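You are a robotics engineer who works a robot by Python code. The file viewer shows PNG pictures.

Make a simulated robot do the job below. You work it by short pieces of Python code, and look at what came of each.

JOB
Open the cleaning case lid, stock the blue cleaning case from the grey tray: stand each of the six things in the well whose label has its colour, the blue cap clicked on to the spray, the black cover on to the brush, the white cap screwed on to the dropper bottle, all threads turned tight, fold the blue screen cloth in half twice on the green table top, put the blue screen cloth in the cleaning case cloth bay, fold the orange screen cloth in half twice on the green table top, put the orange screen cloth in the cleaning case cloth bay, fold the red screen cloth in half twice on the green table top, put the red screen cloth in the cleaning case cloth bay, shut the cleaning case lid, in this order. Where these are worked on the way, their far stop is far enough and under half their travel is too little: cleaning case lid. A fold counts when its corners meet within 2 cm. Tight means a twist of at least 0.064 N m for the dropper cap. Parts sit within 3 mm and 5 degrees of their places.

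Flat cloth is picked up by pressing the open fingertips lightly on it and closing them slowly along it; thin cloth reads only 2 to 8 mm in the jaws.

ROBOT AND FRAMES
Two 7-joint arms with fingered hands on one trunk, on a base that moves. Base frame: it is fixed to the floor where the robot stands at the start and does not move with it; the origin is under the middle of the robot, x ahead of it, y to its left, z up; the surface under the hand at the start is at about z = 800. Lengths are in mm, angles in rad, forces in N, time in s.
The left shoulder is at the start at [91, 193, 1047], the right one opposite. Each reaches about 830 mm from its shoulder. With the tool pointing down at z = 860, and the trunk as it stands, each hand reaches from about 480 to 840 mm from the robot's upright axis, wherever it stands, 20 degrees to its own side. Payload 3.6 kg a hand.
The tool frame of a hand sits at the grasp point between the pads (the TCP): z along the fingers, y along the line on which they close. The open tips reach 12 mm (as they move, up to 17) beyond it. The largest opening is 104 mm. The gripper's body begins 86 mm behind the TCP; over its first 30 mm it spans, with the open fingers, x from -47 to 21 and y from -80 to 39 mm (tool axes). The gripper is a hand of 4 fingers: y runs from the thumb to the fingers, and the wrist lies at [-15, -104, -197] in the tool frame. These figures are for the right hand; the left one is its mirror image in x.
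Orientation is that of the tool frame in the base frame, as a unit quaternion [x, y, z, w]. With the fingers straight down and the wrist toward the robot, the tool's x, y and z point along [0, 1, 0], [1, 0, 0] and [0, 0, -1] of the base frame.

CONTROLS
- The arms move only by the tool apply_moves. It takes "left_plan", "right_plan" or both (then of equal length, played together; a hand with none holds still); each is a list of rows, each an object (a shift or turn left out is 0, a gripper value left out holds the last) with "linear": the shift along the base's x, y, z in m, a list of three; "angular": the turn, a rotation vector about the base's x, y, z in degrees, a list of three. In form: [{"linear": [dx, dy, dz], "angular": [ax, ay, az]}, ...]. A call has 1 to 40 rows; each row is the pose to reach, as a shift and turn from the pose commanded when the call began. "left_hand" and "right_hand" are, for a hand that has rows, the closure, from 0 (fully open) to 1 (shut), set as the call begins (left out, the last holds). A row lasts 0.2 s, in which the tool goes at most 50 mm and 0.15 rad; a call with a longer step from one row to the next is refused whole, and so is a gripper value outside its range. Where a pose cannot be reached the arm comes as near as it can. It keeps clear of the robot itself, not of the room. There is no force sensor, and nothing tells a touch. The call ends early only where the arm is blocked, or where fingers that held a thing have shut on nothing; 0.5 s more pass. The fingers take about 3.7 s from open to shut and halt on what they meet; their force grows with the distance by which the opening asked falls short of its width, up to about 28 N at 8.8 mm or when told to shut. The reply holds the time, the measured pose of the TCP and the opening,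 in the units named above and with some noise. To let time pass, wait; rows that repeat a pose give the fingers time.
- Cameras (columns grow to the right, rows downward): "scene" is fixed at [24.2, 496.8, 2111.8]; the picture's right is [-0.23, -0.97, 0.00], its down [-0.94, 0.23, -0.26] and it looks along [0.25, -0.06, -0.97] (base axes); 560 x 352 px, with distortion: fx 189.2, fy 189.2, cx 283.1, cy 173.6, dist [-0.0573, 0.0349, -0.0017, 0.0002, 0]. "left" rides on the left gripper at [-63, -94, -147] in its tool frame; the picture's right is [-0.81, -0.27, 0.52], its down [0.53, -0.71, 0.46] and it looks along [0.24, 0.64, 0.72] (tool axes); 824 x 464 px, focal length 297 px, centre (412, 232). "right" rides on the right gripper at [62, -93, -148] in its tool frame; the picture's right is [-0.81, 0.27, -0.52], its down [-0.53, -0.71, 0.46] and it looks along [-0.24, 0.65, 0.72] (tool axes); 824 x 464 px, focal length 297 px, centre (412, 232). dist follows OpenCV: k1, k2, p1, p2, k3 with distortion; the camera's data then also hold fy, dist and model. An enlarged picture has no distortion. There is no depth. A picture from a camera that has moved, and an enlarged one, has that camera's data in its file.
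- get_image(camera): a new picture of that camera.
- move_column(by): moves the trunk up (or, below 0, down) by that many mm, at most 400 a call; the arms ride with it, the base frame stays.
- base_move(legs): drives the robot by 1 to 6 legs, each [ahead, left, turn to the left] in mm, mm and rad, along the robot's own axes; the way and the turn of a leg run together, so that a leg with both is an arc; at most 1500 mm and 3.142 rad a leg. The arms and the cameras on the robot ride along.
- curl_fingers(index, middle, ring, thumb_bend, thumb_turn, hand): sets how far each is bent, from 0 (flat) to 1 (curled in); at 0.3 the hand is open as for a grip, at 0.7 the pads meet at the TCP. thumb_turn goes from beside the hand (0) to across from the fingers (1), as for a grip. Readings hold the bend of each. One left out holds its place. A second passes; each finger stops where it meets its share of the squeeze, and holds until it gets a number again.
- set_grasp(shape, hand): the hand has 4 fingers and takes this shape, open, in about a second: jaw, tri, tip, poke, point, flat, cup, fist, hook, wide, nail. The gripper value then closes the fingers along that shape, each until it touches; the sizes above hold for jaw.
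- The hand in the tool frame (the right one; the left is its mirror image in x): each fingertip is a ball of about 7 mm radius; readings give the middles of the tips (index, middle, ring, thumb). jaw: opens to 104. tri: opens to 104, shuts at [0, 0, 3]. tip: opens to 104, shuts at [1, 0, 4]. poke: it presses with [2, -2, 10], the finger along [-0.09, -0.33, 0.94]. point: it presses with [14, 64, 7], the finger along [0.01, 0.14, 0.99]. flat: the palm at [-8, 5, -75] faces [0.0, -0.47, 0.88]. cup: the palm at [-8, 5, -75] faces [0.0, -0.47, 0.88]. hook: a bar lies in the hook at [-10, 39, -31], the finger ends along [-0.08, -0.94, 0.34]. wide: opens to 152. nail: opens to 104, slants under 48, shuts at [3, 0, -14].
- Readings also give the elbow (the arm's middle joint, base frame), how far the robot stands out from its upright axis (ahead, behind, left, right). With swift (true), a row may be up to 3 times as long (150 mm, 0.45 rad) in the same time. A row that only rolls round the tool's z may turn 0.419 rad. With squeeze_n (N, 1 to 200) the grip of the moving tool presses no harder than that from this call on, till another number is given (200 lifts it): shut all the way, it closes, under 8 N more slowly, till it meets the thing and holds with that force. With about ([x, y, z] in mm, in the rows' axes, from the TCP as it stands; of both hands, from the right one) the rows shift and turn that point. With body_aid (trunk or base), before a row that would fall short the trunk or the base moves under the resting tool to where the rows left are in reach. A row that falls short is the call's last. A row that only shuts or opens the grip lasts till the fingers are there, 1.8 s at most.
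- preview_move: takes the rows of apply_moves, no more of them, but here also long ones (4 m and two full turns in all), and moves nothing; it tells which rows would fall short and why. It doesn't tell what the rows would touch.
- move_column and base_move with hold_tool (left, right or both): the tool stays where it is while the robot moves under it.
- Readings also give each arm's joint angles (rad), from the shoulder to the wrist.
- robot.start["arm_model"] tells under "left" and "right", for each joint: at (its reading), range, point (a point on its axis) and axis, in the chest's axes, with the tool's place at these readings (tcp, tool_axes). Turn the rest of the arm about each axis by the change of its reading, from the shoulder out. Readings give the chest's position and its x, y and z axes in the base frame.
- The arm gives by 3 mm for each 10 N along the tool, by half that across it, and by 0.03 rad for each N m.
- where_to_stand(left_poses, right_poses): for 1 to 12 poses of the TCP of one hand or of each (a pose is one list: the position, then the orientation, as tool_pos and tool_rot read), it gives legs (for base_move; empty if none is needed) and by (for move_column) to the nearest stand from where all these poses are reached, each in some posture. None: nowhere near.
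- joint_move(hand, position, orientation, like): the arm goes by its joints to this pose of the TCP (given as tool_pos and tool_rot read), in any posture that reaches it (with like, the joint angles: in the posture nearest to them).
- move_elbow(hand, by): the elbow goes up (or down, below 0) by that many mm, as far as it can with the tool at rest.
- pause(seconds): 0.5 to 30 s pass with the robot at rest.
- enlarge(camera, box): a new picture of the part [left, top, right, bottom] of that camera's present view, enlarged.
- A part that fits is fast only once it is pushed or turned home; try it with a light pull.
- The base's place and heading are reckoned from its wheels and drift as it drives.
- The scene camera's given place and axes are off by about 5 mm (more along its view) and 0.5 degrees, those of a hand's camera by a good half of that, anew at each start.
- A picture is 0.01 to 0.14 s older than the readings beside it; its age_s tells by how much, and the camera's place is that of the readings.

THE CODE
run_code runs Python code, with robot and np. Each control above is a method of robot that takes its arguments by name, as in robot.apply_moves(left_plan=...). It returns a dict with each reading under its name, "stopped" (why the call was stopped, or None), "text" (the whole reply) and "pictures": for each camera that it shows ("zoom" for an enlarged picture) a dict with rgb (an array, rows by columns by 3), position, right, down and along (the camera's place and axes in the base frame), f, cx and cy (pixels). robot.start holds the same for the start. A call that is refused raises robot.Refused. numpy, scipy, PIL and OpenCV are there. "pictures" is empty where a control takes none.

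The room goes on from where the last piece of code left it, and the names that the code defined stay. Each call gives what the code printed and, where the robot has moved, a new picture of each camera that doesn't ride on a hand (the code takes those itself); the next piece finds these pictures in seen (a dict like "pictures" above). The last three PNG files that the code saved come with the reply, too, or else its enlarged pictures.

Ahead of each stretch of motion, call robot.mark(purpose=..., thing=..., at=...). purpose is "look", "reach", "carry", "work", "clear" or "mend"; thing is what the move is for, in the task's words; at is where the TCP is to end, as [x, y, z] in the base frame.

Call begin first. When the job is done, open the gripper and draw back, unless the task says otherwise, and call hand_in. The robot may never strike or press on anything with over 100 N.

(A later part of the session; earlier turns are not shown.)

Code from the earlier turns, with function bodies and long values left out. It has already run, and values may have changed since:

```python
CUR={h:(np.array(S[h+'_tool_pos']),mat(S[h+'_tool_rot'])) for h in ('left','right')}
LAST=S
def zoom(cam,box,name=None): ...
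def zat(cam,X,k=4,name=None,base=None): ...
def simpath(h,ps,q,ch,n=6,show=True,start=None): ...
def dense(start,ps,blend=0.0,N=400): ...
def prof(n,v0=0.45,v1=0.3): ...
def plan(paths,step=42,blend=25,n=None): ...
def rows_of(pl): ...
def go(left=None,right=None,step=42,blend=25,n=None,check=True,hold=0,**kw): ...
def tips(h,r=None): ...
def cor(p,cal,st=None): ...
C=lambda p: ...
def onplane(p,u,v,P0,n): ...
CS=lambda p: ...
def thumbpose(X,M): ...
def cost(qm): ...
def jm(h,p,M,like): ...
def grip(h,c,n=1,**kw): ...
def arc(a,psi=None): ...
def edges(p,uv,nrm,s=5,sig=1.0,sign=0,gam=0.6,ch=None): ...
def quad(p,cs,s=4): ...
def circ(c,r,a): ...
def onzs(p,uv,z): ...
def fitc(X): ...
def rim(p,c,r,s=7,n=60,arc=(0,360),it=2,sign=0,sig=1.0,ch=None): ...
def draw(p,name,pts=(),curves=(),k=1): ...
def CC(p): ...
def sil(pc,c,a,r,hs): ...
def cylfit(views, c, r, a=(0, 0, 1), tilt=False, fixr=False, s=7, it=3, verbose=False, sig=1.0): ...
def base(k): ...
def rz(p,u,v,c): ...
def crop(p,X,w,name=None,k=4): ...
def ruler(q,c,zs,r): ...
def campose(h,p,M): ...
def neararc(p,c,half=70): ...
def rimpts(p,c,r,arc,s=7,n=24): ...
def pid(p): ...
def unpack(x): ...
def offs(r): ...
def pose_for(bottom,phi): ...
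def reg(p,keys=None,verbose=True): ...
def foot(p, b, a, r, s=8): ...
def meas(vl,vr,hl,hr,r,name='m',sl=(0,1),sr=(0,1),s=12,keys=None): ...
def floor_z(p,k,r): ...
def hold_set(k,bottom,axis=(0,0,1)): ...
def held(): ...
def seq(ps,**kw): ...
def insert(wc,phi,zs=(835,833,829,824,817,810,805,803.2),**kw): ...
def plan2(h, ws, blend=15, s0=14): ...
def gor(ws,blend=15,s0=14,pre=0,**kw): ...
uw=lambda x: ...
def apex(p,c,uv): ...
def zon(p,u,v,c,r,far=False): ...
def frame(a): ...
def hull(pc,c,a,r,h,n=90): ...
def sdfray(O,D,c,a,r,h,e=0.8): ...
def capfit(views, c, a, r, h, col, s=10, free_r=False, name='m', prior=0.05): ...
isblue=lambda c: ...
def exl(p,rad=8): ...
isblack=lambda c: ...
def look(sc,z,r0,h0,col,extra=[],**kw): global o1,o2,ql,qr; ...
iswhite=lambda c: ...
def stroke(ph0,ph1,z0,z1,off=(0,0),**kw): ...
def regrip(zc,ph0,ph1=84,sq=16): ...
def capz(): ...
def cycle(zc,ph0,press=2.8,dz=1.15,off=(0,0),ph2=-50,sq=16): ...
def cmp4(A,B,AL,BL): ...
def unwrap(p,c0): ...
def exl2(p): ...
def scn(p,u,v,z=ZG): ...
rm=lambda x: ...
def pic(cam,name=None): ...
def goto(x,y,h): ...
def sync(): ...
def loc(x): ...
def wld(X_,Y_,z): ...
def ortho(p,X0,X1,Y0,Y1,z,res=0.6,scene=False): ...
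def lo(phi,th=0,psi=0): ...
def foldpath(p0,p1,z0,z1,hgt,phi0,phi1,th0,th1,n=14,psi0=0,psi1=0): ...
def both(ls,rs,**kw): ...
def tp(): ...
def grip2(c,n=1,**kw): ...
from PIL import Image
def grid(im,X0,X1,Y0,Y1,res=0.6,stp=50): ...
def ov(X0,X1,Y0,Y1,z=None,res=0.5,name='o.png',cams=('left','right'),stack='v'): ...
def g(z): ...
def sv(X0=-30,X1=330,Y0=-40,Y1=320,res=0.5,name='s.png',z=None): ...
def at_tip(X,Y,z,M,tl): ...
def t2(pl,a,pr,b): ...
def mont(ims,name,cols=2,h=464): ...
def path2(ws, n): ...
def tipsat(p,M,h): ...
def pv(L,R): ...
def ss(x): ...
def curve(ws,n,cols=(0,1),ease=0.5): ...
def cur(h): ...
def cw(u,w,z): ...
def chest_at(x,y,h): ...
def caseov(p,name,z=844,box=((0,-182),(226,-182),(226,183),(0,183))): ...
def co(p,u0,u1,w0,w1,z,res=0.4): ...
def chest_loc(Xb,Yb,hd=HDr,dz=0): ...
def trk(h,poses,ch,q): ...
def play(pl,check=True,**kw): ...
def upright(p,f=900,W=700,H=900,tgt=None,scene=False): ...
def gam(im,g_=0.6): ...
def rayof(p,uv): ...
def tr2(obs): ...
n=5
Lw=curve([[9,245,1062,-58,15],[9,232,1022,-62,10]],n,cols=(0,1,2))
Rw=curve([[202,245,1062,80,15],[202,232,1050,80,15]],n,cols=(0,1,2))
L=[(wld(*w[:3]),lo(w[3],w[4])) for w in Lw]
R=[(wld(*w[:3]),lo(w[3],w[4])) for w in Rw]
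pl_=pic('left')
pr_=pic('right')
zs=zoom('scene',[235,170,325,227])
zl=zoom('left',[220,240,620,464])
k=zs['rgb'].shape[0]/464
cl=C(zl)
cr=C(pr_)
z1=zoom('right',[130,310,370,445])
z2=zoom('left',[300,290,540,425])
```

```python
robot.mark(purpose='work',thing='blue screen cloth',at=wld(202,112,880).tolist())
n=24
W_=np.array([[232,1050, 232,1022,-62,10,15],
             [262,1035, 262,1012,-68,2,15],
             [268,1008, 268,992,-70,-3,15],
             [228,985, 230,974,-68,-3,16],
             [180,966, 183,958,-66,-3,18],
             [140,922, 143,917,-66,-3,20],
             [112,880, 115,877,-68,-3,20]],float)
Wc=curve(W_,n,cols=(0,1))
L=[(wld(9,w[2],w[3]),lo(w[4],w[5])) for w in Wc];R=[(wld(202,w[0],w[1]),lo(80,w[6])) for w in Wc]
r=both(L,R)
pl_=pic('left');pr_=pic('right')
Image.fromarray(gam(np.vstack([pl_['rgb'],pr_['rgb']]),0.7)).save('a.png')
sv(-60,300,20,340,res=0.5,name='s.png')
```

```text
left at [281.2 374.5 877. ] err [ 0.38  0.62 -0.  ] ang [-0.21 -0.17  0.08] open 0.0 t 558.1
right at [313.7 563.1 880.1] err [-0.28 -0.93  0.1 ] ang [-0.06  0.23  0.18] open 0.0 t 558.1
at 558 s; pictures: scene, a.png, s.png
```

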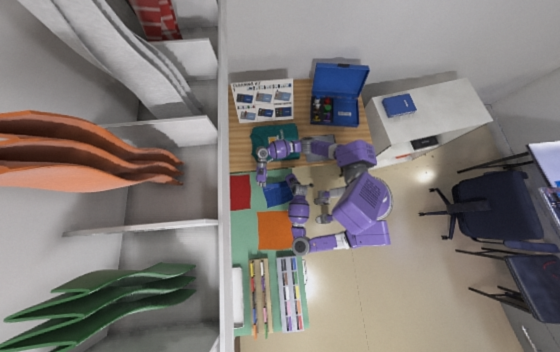

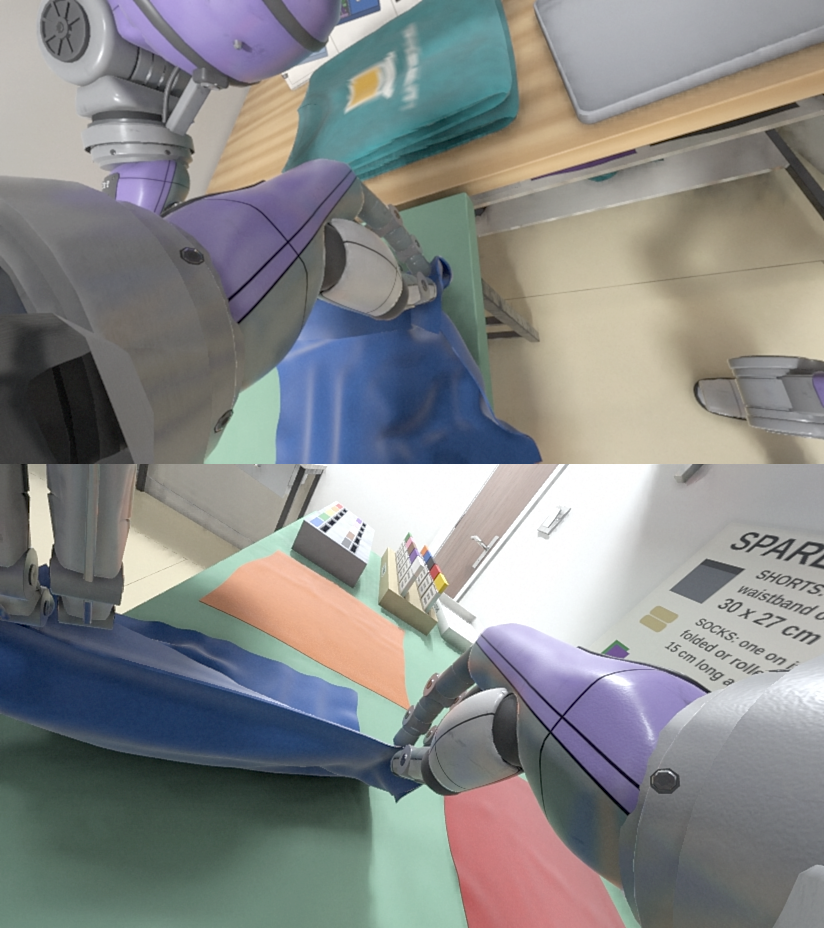

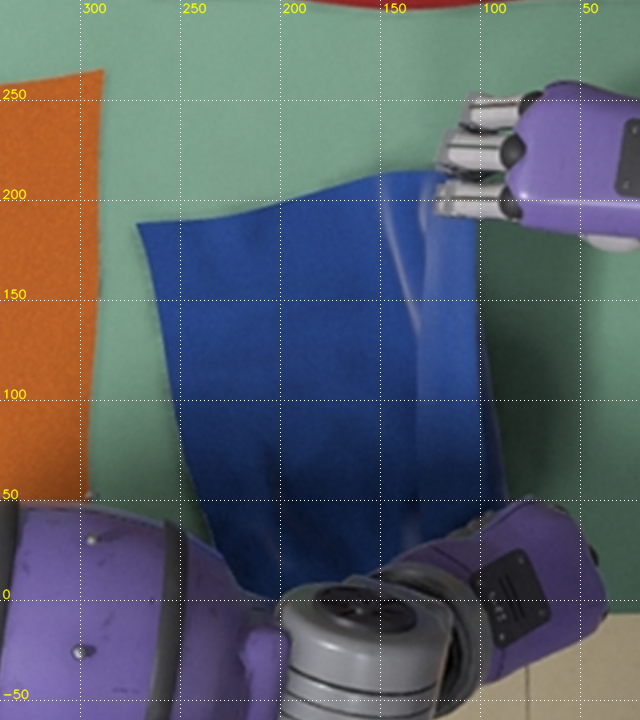

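```python
P=ov(-70,260,40,300,res=0.45,name='o.png',stack='h')
zl=zoom('left',[340,240,740,464]);zr=zoom('right',[0,100,460,359])
mont([gam(zl['rgb'],.7),gam(zr['rgb'],.7)],'a.png',cols=1)
```

```text
at 558 s; pictures: o.png, a.png
```

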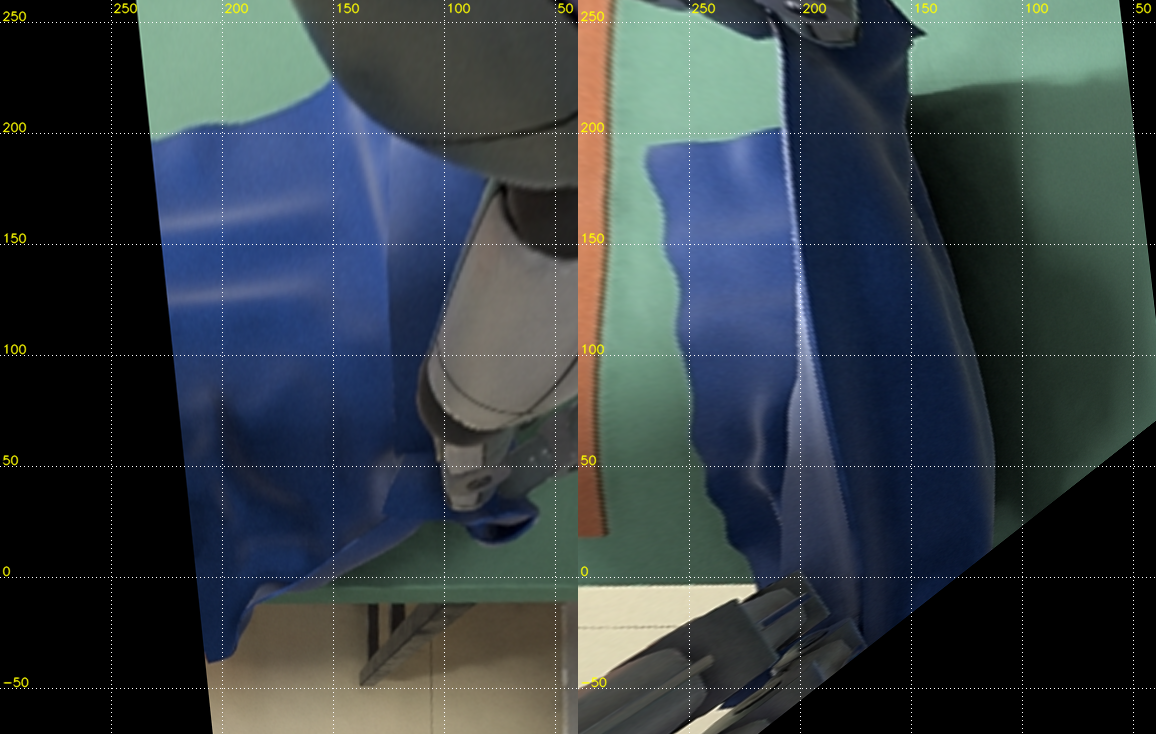

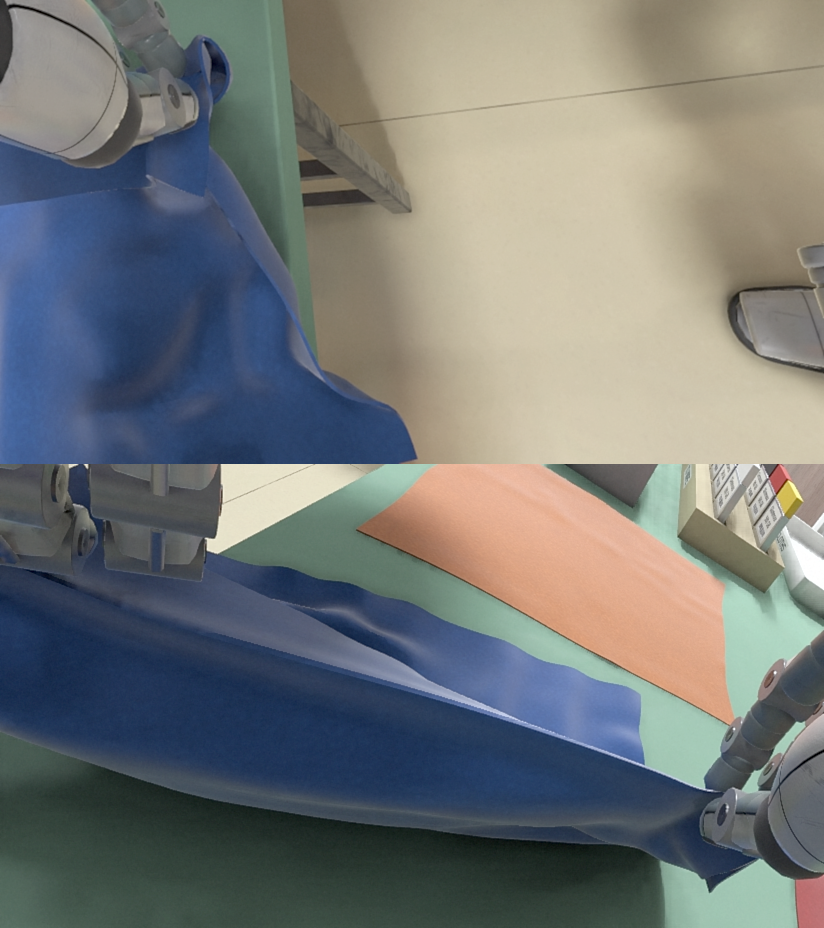

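```python
robot.mark(purpose='work',thing='blue screen cloth',at=wld(204,62,876).tolist())
n=7
s=ss(np.linspace(0,1,n+1)[1:])*0.5+0.5*np.linspace(0,1,n+1)[1:]
L=[(wld(9+1*t,115-40*t,877-7*t),lo(-68-4*t,-3-7*t)) for t in s];R=[(wld(202+2*t,112-50*t,880-4*t),lo(80,20)) for t in s]
r=both(L,R)
sv(-60,300,20,340,res=0.5,name='s.png')
P=ov(-70,260,40,300,res=0.45,name='o.png',stack='h')
zl=zoom('left',[240,200,710,464]);zr=zoom('right',[0,100,460,359])
mont([gam(zl['rgb'],.7),gam(zr['rgb'],.7)],'a.png',cols=1)
```

```text
left at [320.8 369.6 870.3] err [0.31 0.99 0.3 ] ang [ 0.26  0.27 -0.15] open 0.0 t 559.9
right at [363.8 557.5 876. ] err [ 0.12 -0.69  0.  ] ang [-0.06  0.23  0.18] open 0.0 t 559.9
at 560 s; pictures: scene, s.png, o.png, a.png
```

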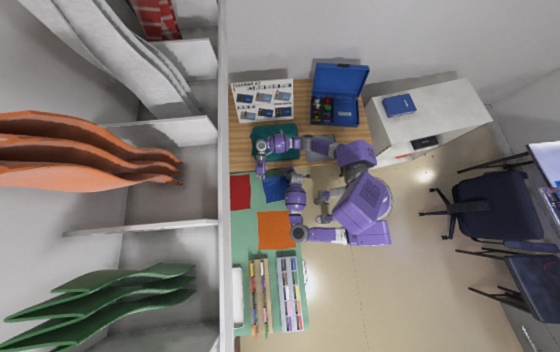

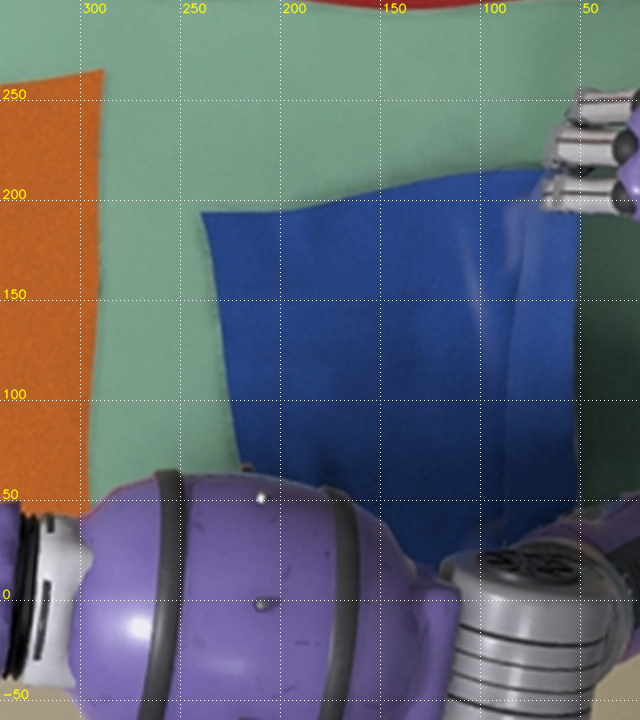

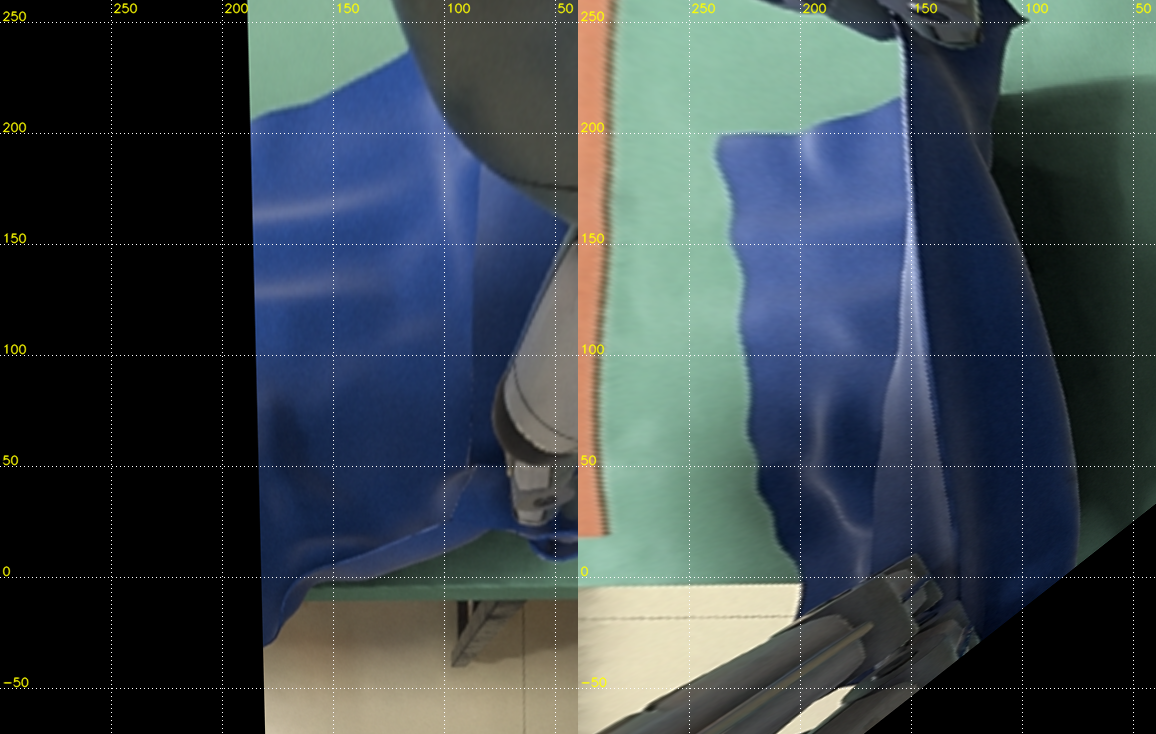

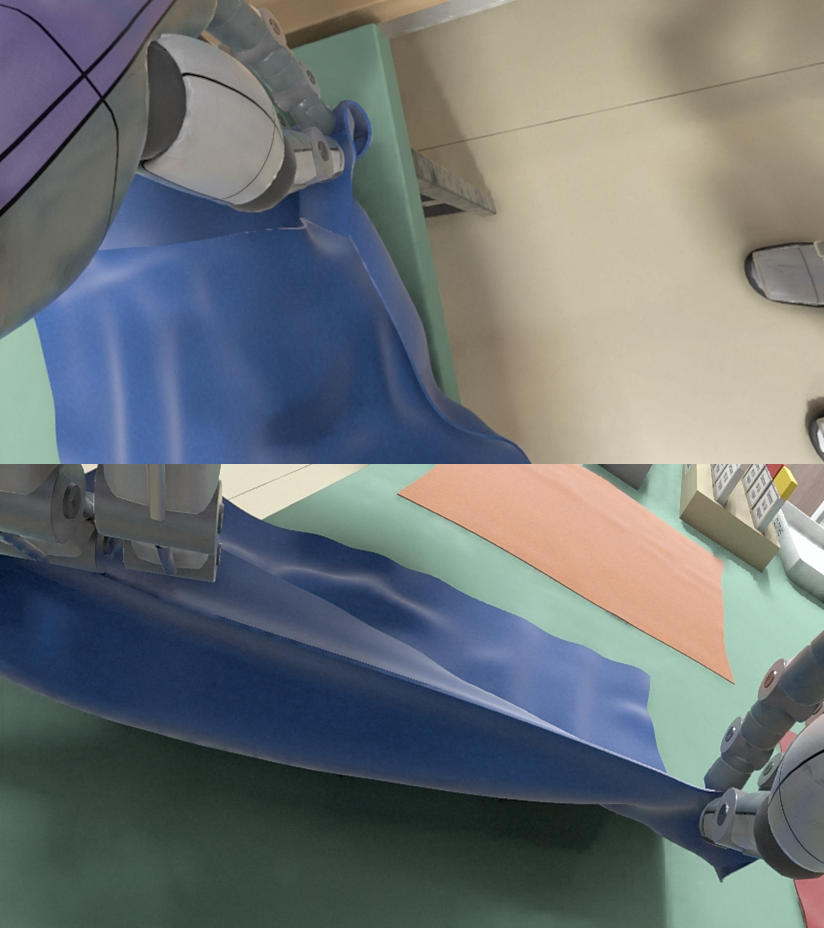

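```python
robot.mark(purpose='mend',thing='blue screen cloth',at=wld(206,36,850).tolist())
n=6
s=ss(np.linspace(0,1,n+1)[1:])*0.5+0.5*np.linspace(0,1,n+1)[1:]
L=[(wld(10+2*t,75-50*t,870-20*t),lo(-72,-10-10*t)) for t in s];R=[(wld(204+2*t,62-24*t,876-24*t),lo(80,20+8*t)) for t in s]
r=both(L,R)
zl=zoom('left',[240,200,710,464])
n=7
s=np.linspace(0,1,n+1)[1:]
L=[(wld(12,25-10*t,850+25*t**3),lo(-72,-20)) for t in s];R=[(wld(206,38-10*t,852+25*t**3),lo(80,28)) for t in s]
r=both(L,R,left_hand=0.7,right_hand=0.7)
sv(-60,300,-60,300,res=0.5,name='s.png')
pl_=pic('left');pr_=pic('right')
mont([gam(zl['rgb'],.7),gam(pl_['rgb'],.7),gam(pr_['rgb'],.7)],'a.png',cols=1)
```

```text
left at [370.1 363.7 850.4] err [-0.09  0.94  0.4 ] ang [ 0.15  0.19 -0.13] open 0.0 t 561.7
right at [388.2 555.4 851.8] err [ 0.51 -1.01 -0.2 ] ang [-0.22  0.07 -0.06] open 0.0 t 561.7
left at [380.  361.7 874.6] err [-0.06  0.5  -0.4 ] ang [ 0.08  0.11 -0.12] open 31.5 t 563.5
right at [397.5 554.1 877.2] err [-0.07 -0.74  0.2 ] ang [-0.15 -0.02 -0.08] open 32.5 t 563.5
at 563 s; pictures: scene, s.png, a.png
```

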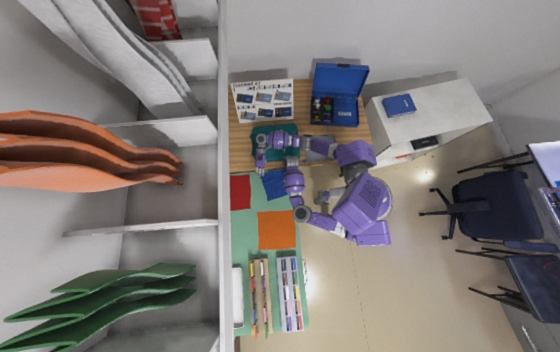

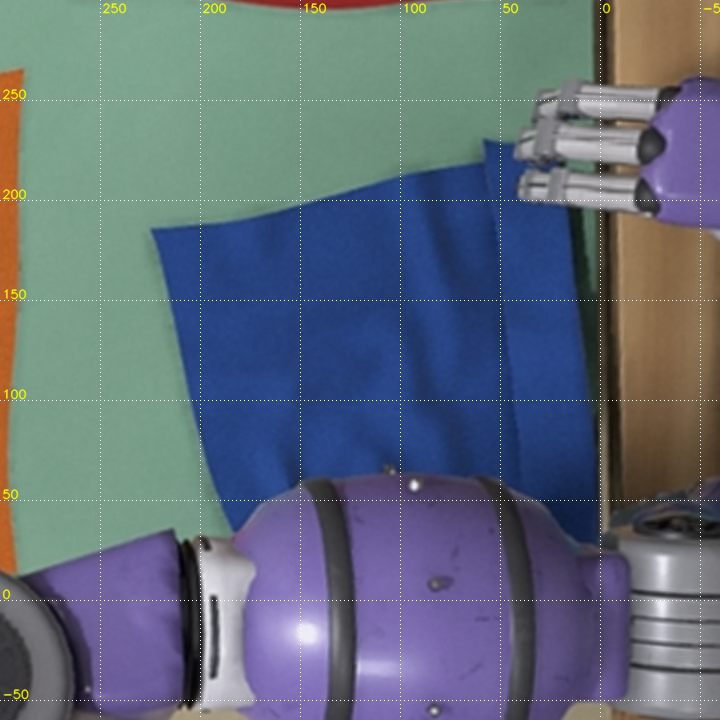

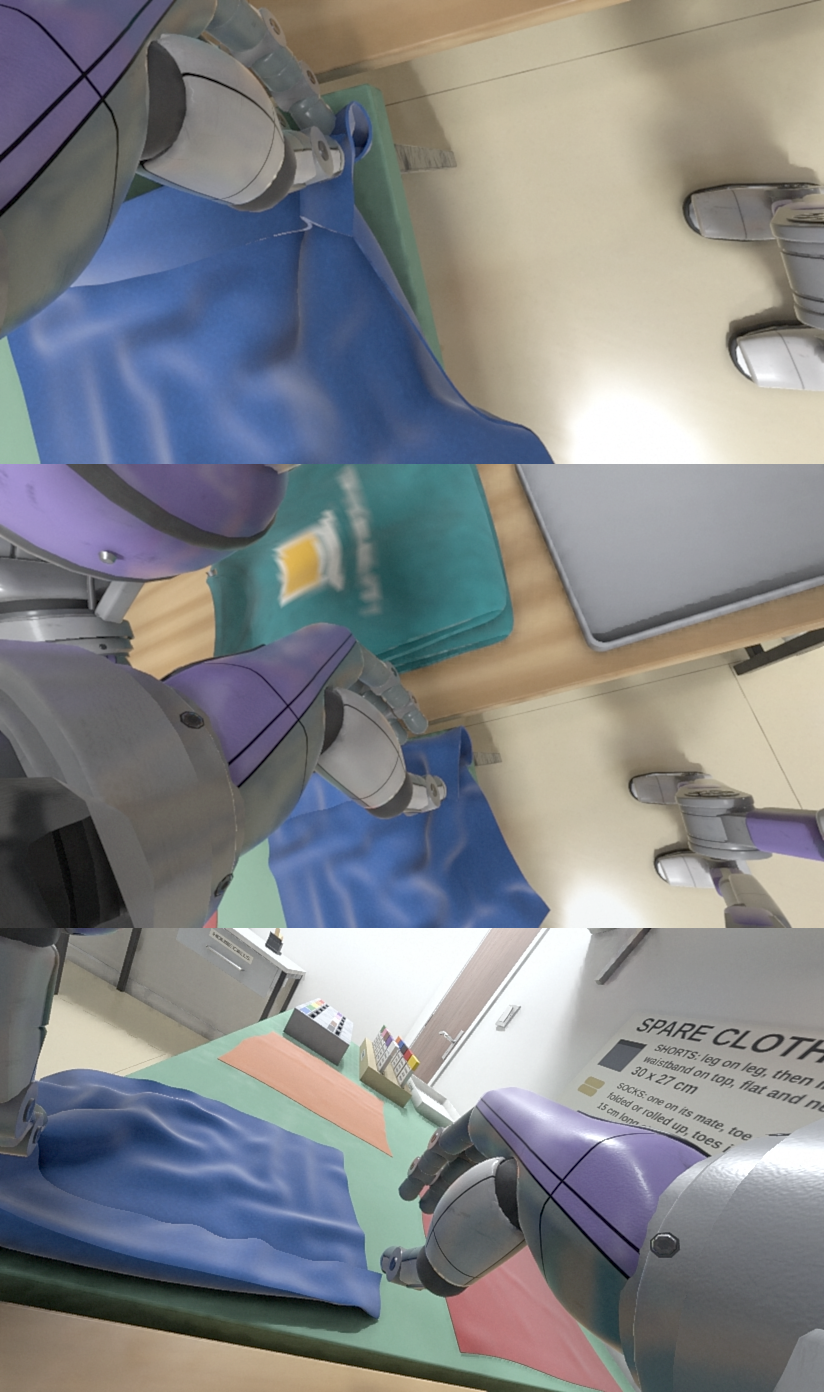

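```python
P=ov(-90,260,-40,250,res=0.45,name='o.png',stack='h')
```

```text
at 563 s; pictures: o.png
```

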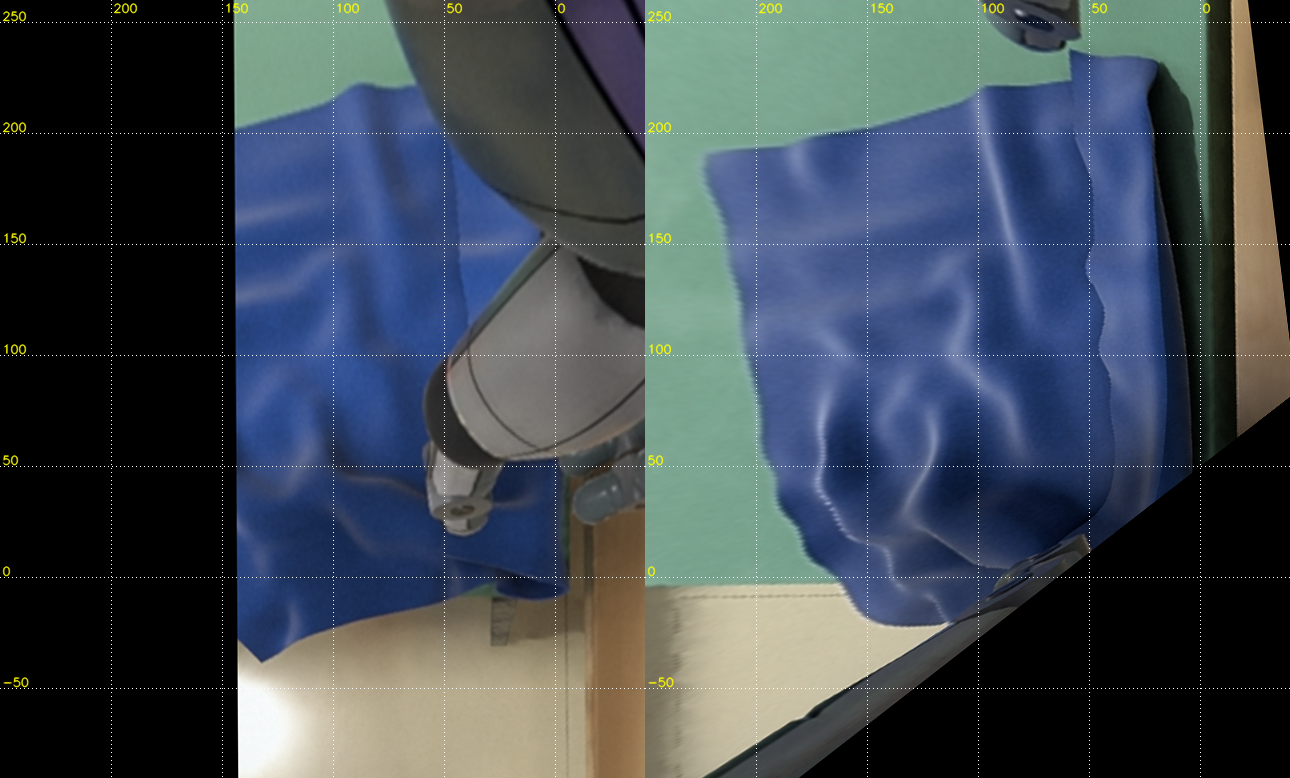

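```python
TL=np.array(LAST['left_fingertips'][3]);TR=np.array(LAST['right_fingertips'][3]);print(TL,TR,LAST['left_fingertips'],LAST['right_fingertips'])
def tipc(h,tl):
    p,M=CUR[h];q=p+M@tl;return np.r_[loc(q),q[2]]
robot.mark(purpose='mend',thing='blue screen cloth',at=wld(200,240,815).tolist())
l0=tipc('left',TL);r0=tipc('right',TR);print(l0,r0)
n=10
Lw=curve([[*l0,-72,-20],[22,110,862,-74,2],[26,160,835,-76,17],[26,164,816,-76,18]],n,cols=(0,1,2))
Rw=curve([[*r0,80,28],[185,130,855,82,22],[174,194,832,84,18],[173,198,816,84,18]],n,cols=(0,1,2))
L=[at_tip(*w[:3],lo(w[3],w[4]),TL) for w in Lw];R=[at_tip(*w[:3],lo(w[3],w[4]),TR) for w in Rw]
L+=[at_tip(26,164,z,lo(-76,18),TL) for z in (810.5,808.6)];R+=[at_tip(173,198,z,lo(84,18),TR) for z in (810.5,808.6)]
r=both(L,R);tp()
P=ov(-90,260,0,290,res=0.45,name='o.png',stack='h')
```

```text
[ -0.6 -24.    3.8] [ -0.5 -23.5   3.2] [[-6.3, 21.9, 4.0], [11.3, 22.2, 3.7], [28.3, 22.2, -0.2], [-0.6, -24.0, 3.8]] [[5.9, 23.3, 3.4], [-10.8, 22.2, 4.0], [-27.6, 22.4, 0.6], [-0.5, -23.5, 3.2]]
[  4.06  37.5  879.64] [203.15   8.96 863.14]
left at [256.1 401.2 820.1] err [-0.5   0.38  0.47] ang [ 0.03 -0.08  0.01] open 31.7 t 566.4
right at [203.9 553.7 819.6] err [ 0.16 -0.19  0.69] ang [ 0.07  0.22 -0.31] open 32.5 t 566.4
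left [[31.3, 120.8, 823.1], [48.5, 124.8, 823.5], [27.5, 164.0, 810.4]]
right [[171.3, 242.8, 823.7], [187.8, 240.1, 822.7], [172.5, 197.8, 808.5]]
at 566 s; pictures: scene, o.png
```

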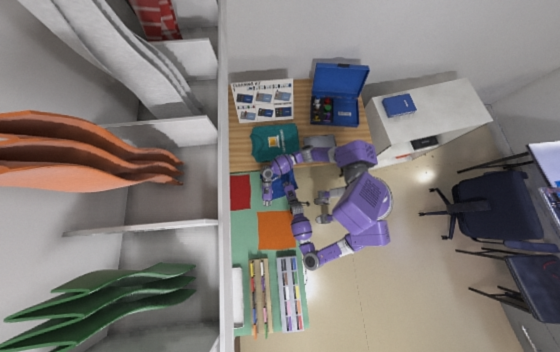

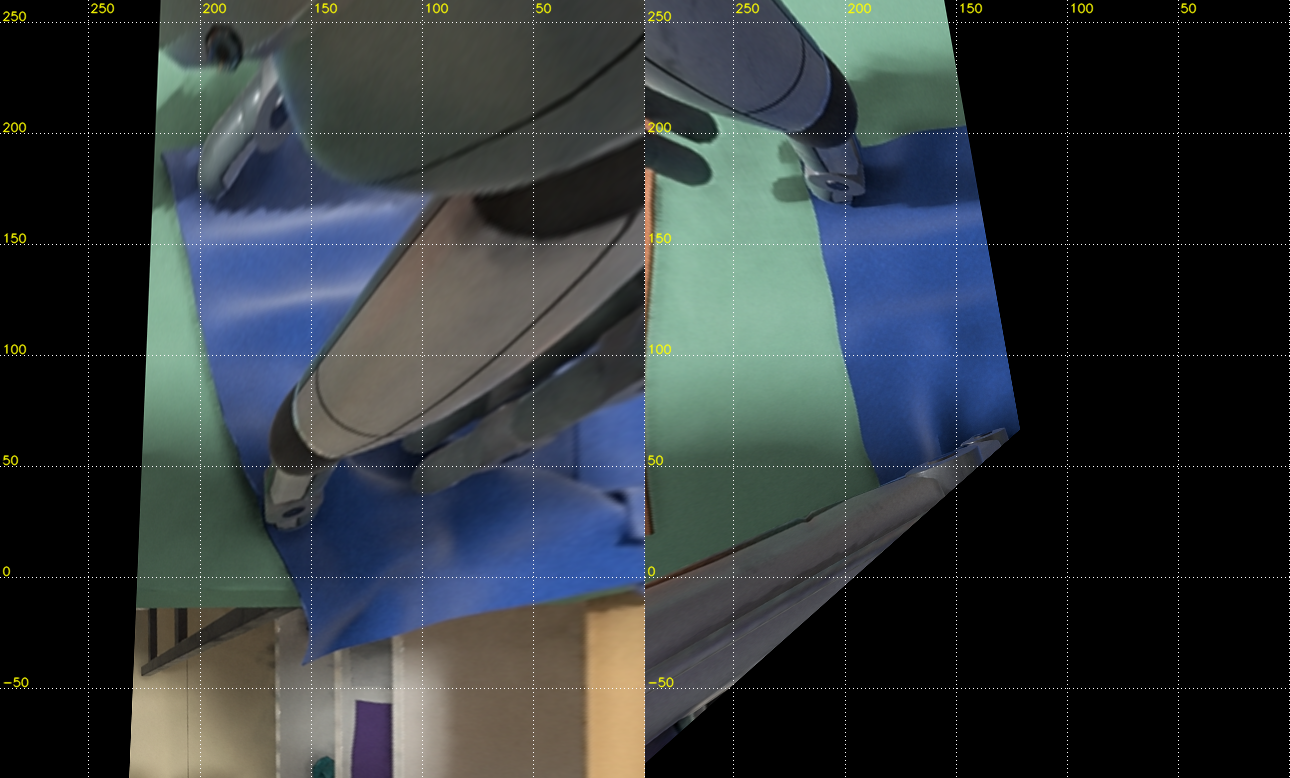

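```python
n=10
s=ss(np.linspace(0,1,n+1)[1:])*0.5+0.5*np.linspace(0,1,n+1)[1:]
L=[at_tip(26+20*t,164+68*t,808.6,lo(-76-8*t,18),TL) for t in s];R=[at_tip(173+28*t,198+28*t,808.2,lo(84-8*t,18),TR) for t in s]
r=both(L,R);tp()
P=ov(-90,260,0,290,res=0.45,name='o.png',stack='h')
sv(-60,300,-30,330,res=0.5,name='s.png')
```

```text
left at [192.4 428.7 820.7] err [-0.31  0.51  1.07] ang [ 0.2  -0.14  0.16] open 32.0 t 569.1
right at [182.8 588.  819.9] err [ 1.43 -0.77  1.39] ang [ 0.06 -0.16  0.1 ] open 30.4 t 569.1
left [[45.4, 188.3, 823.7], [62.9, 190.0, 824.1], [47.7, 232.1, 810.2]]
right [[205.0, 269.3, 823.8], [221.0, 264.4, 822.9], [201.4, 224.9, 809.4]]
at 569 s; pictures: scene, o.png, s.png
```

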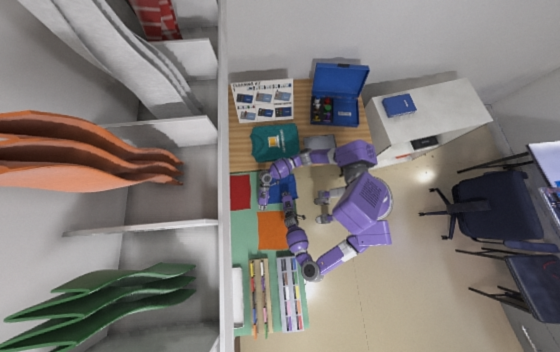

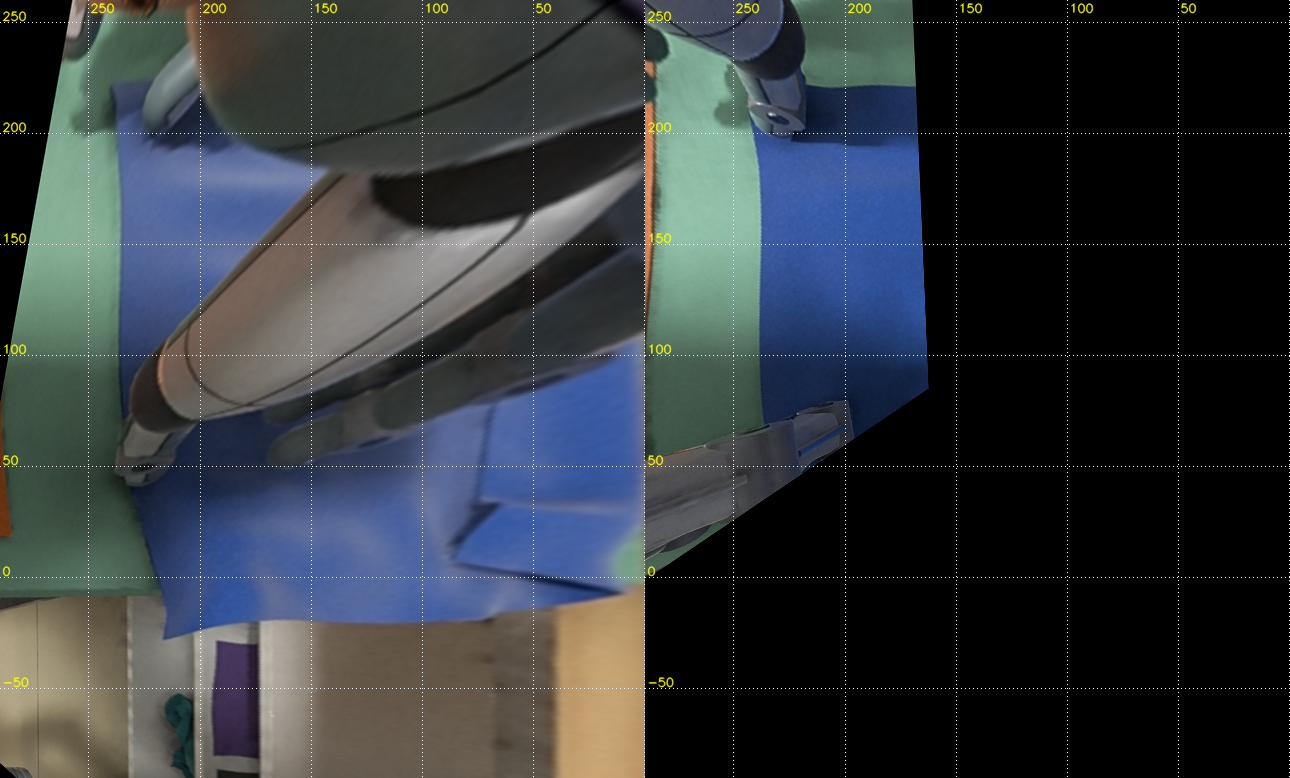

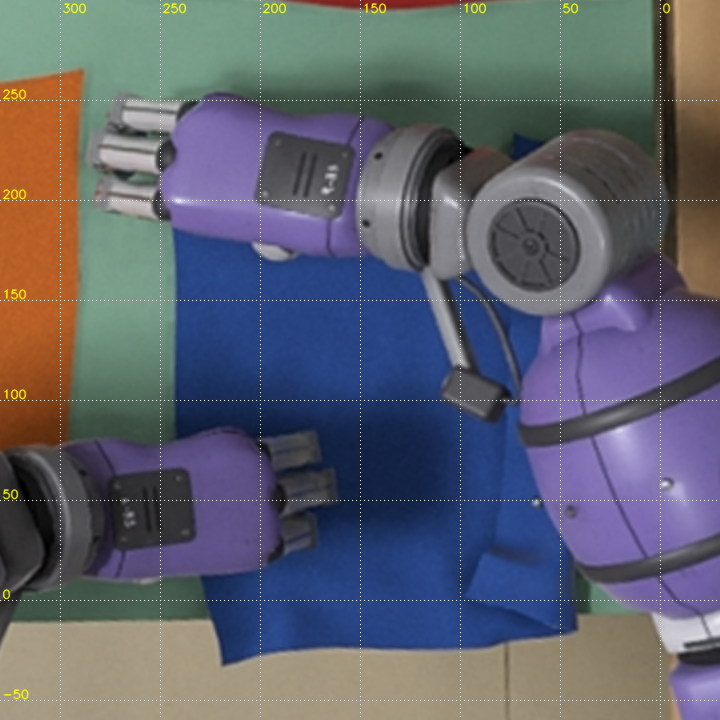

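```python
robot.mark(purpose='reach',thing='blue screen cloth',at=wld(205,75,830).tolist())
n=11
Lw=curve([[46,232,808.6,-84,18],[46,229,826,-84,18],[47,150,845,-80,18],[48,62,836,-76,18],[48,57,826,-76,18]],n,cols=(0,1,2))
Rw=curve([[201,226,808.2,76,18],[201,223,826,76,18],[205,145,845,80,18],[210,58,836,82,18],[210,53,826,82,18]],n,cols=(0,1,2))
L=[at_tip(*w[:3],lo(w[3],w[4]),TL) for w in Lw];R=[at_tip(*w[:3],lo(w[3],w[4]),TR) for w in Rw]
r=both(L,R);tp()
P=ov(-60,260,0,260,z=804,res=0.45,name='o.png',stack='h')
pl_=pic('left');pr_=pic('right')
mont([gam(pl_['rgb'],.7),gam(pr_['rgb'],.7)],'a.png',cols=1)
```

```text
left at [365.4 405.8 836.8] err [-0.33 -0.01 -0.23] ang [0.11 0.   0.02] open 31.2 t 571.9
right at [353.2 568.4 837. ] err [ 0.27 -0.07  0.69] ang [ 0.14 -0.17 -0.15] open 30.9 t 571.9
left [[53.0, 13.5, 839.8], [70.1, 17.6, 840.2], [49.0, 57.8, 827.4]]
right [[209.9, 97.8, 840.9], [226.3, 94.5, 840.0], [209.8, 52.0, 827.3]]
at 572 s; pictures: scene, o.png, a.png
```

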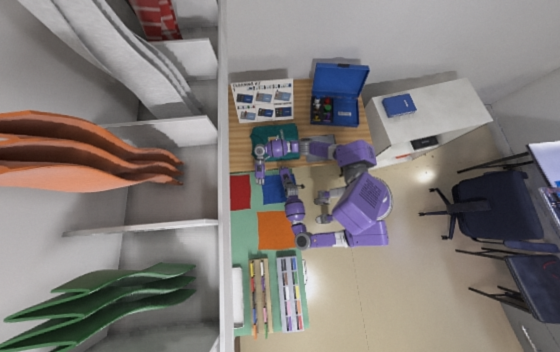

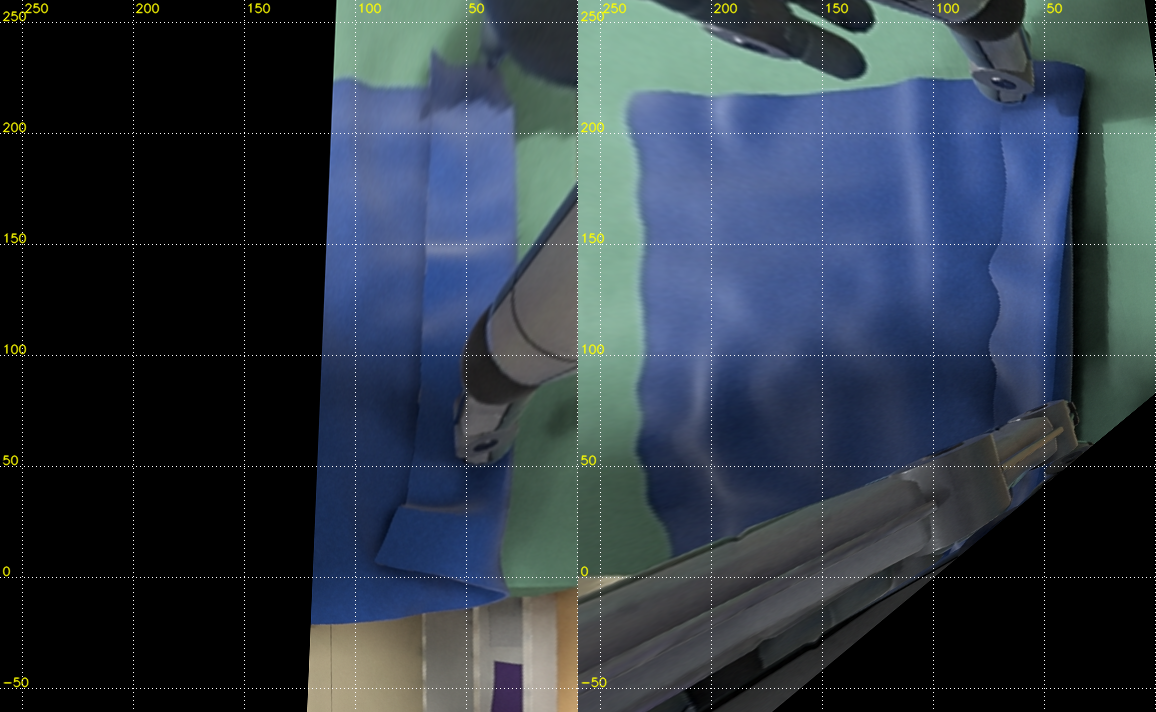

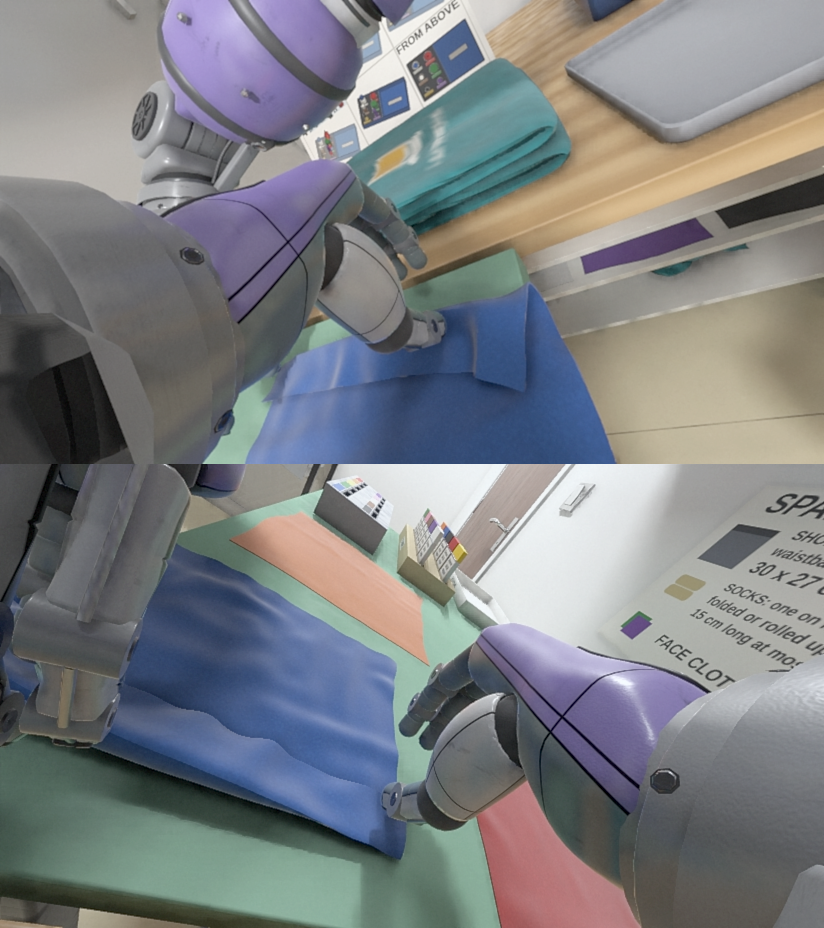

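```python
robot.mark(purpose='work',thing='blue screen cloth',at=wld(195,228,820).tolist())
n=18
s=ss(np.linspace(0,1,n+1)[1:])*0.5+0.5*np.linspace(0,1,n+1)[1:]
L=[at_tip(48,62,z,lo(-76,18),TL) for z in (817,811.5,809.3)];R=[at_tip(210,56,z,lo(82,18),TR) for z in (817,811.5,809.3)]
L+=[at_tip(48-20*t,62+138*t,809.3,lo(-76-4*t,18),TL) for t in s];R+=[at_tip(210-16*t,56+148*t,809.3,lo(82-2*t,18),TR) for t in s]
r=both(L,R);tp()
P=ov(-60,260,60,290,z=802,res=0.45,name='o.png',stack='h')
sv(-60,300,-30,330,res=0.5,name='s.png')
```

```text
left at [222.1 406.9 820.5] err [ 0.62 -0.02  0.17] ang [-0.19  0.1   0.2 ] open 31.7 t 576.6
right at [202.6 576.7 819.8] err [ 1.1  -0.31  0.19] ang [ 0.16 -0.13 -0.14] open 33.0 t 576.6
left [[30.1, 155.3, 823.4], [47.5, 158.3, 823.8], [28.0, 199.0, 810.2]]
right [[195.4, 247.9, 823.7], [211.6, 244.1, 822.9], [192.6, 204.3, 811.8]]
at 577 s; pictures: scene, o.png, s.png
```

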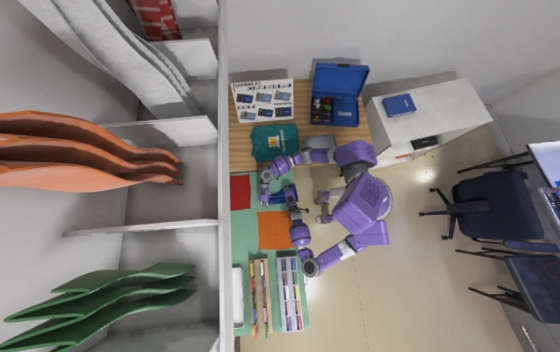

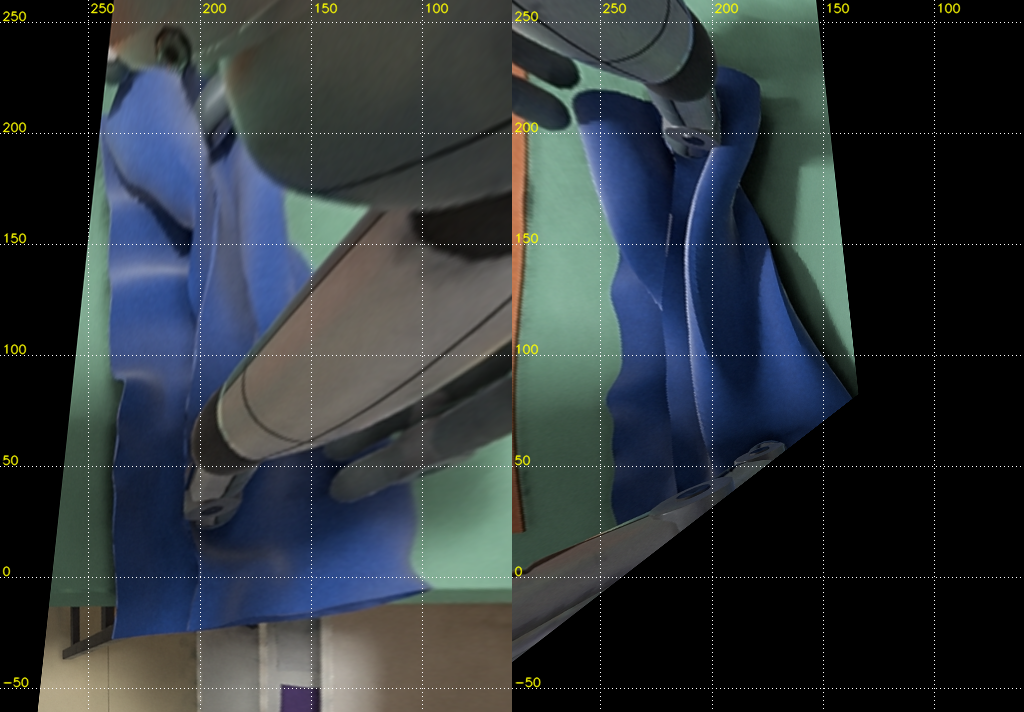

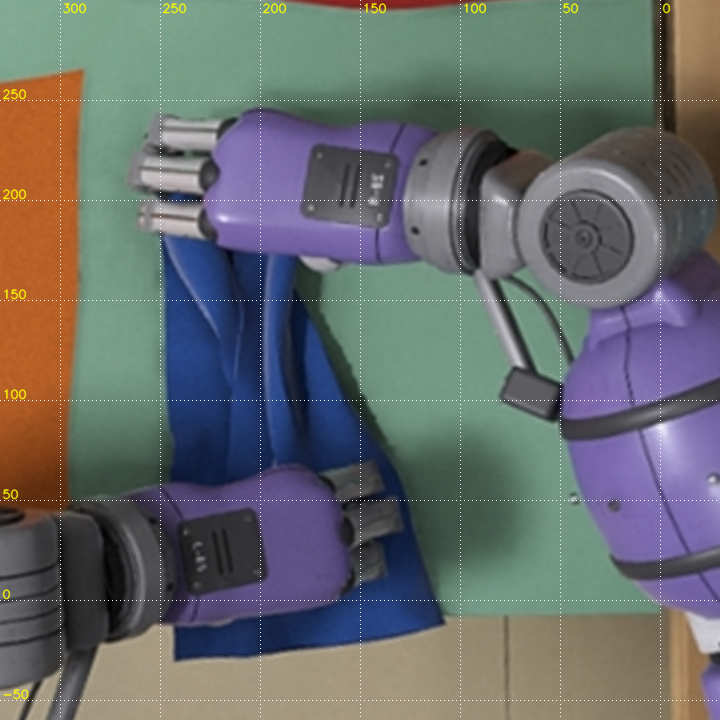

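```python
a=zat('right',wld(170,205,810),2.5);b=zat('left',wld(170,205,810),3.5);c=zat('left',wld(10,190,802),2.5)
mont([gam(a['rgb'],.7),gam(b['rgb'],.7),gam(c['rgb'],.7)],'a.png',cols=1)
```

```text
at 577 s; pictures: a.png
```

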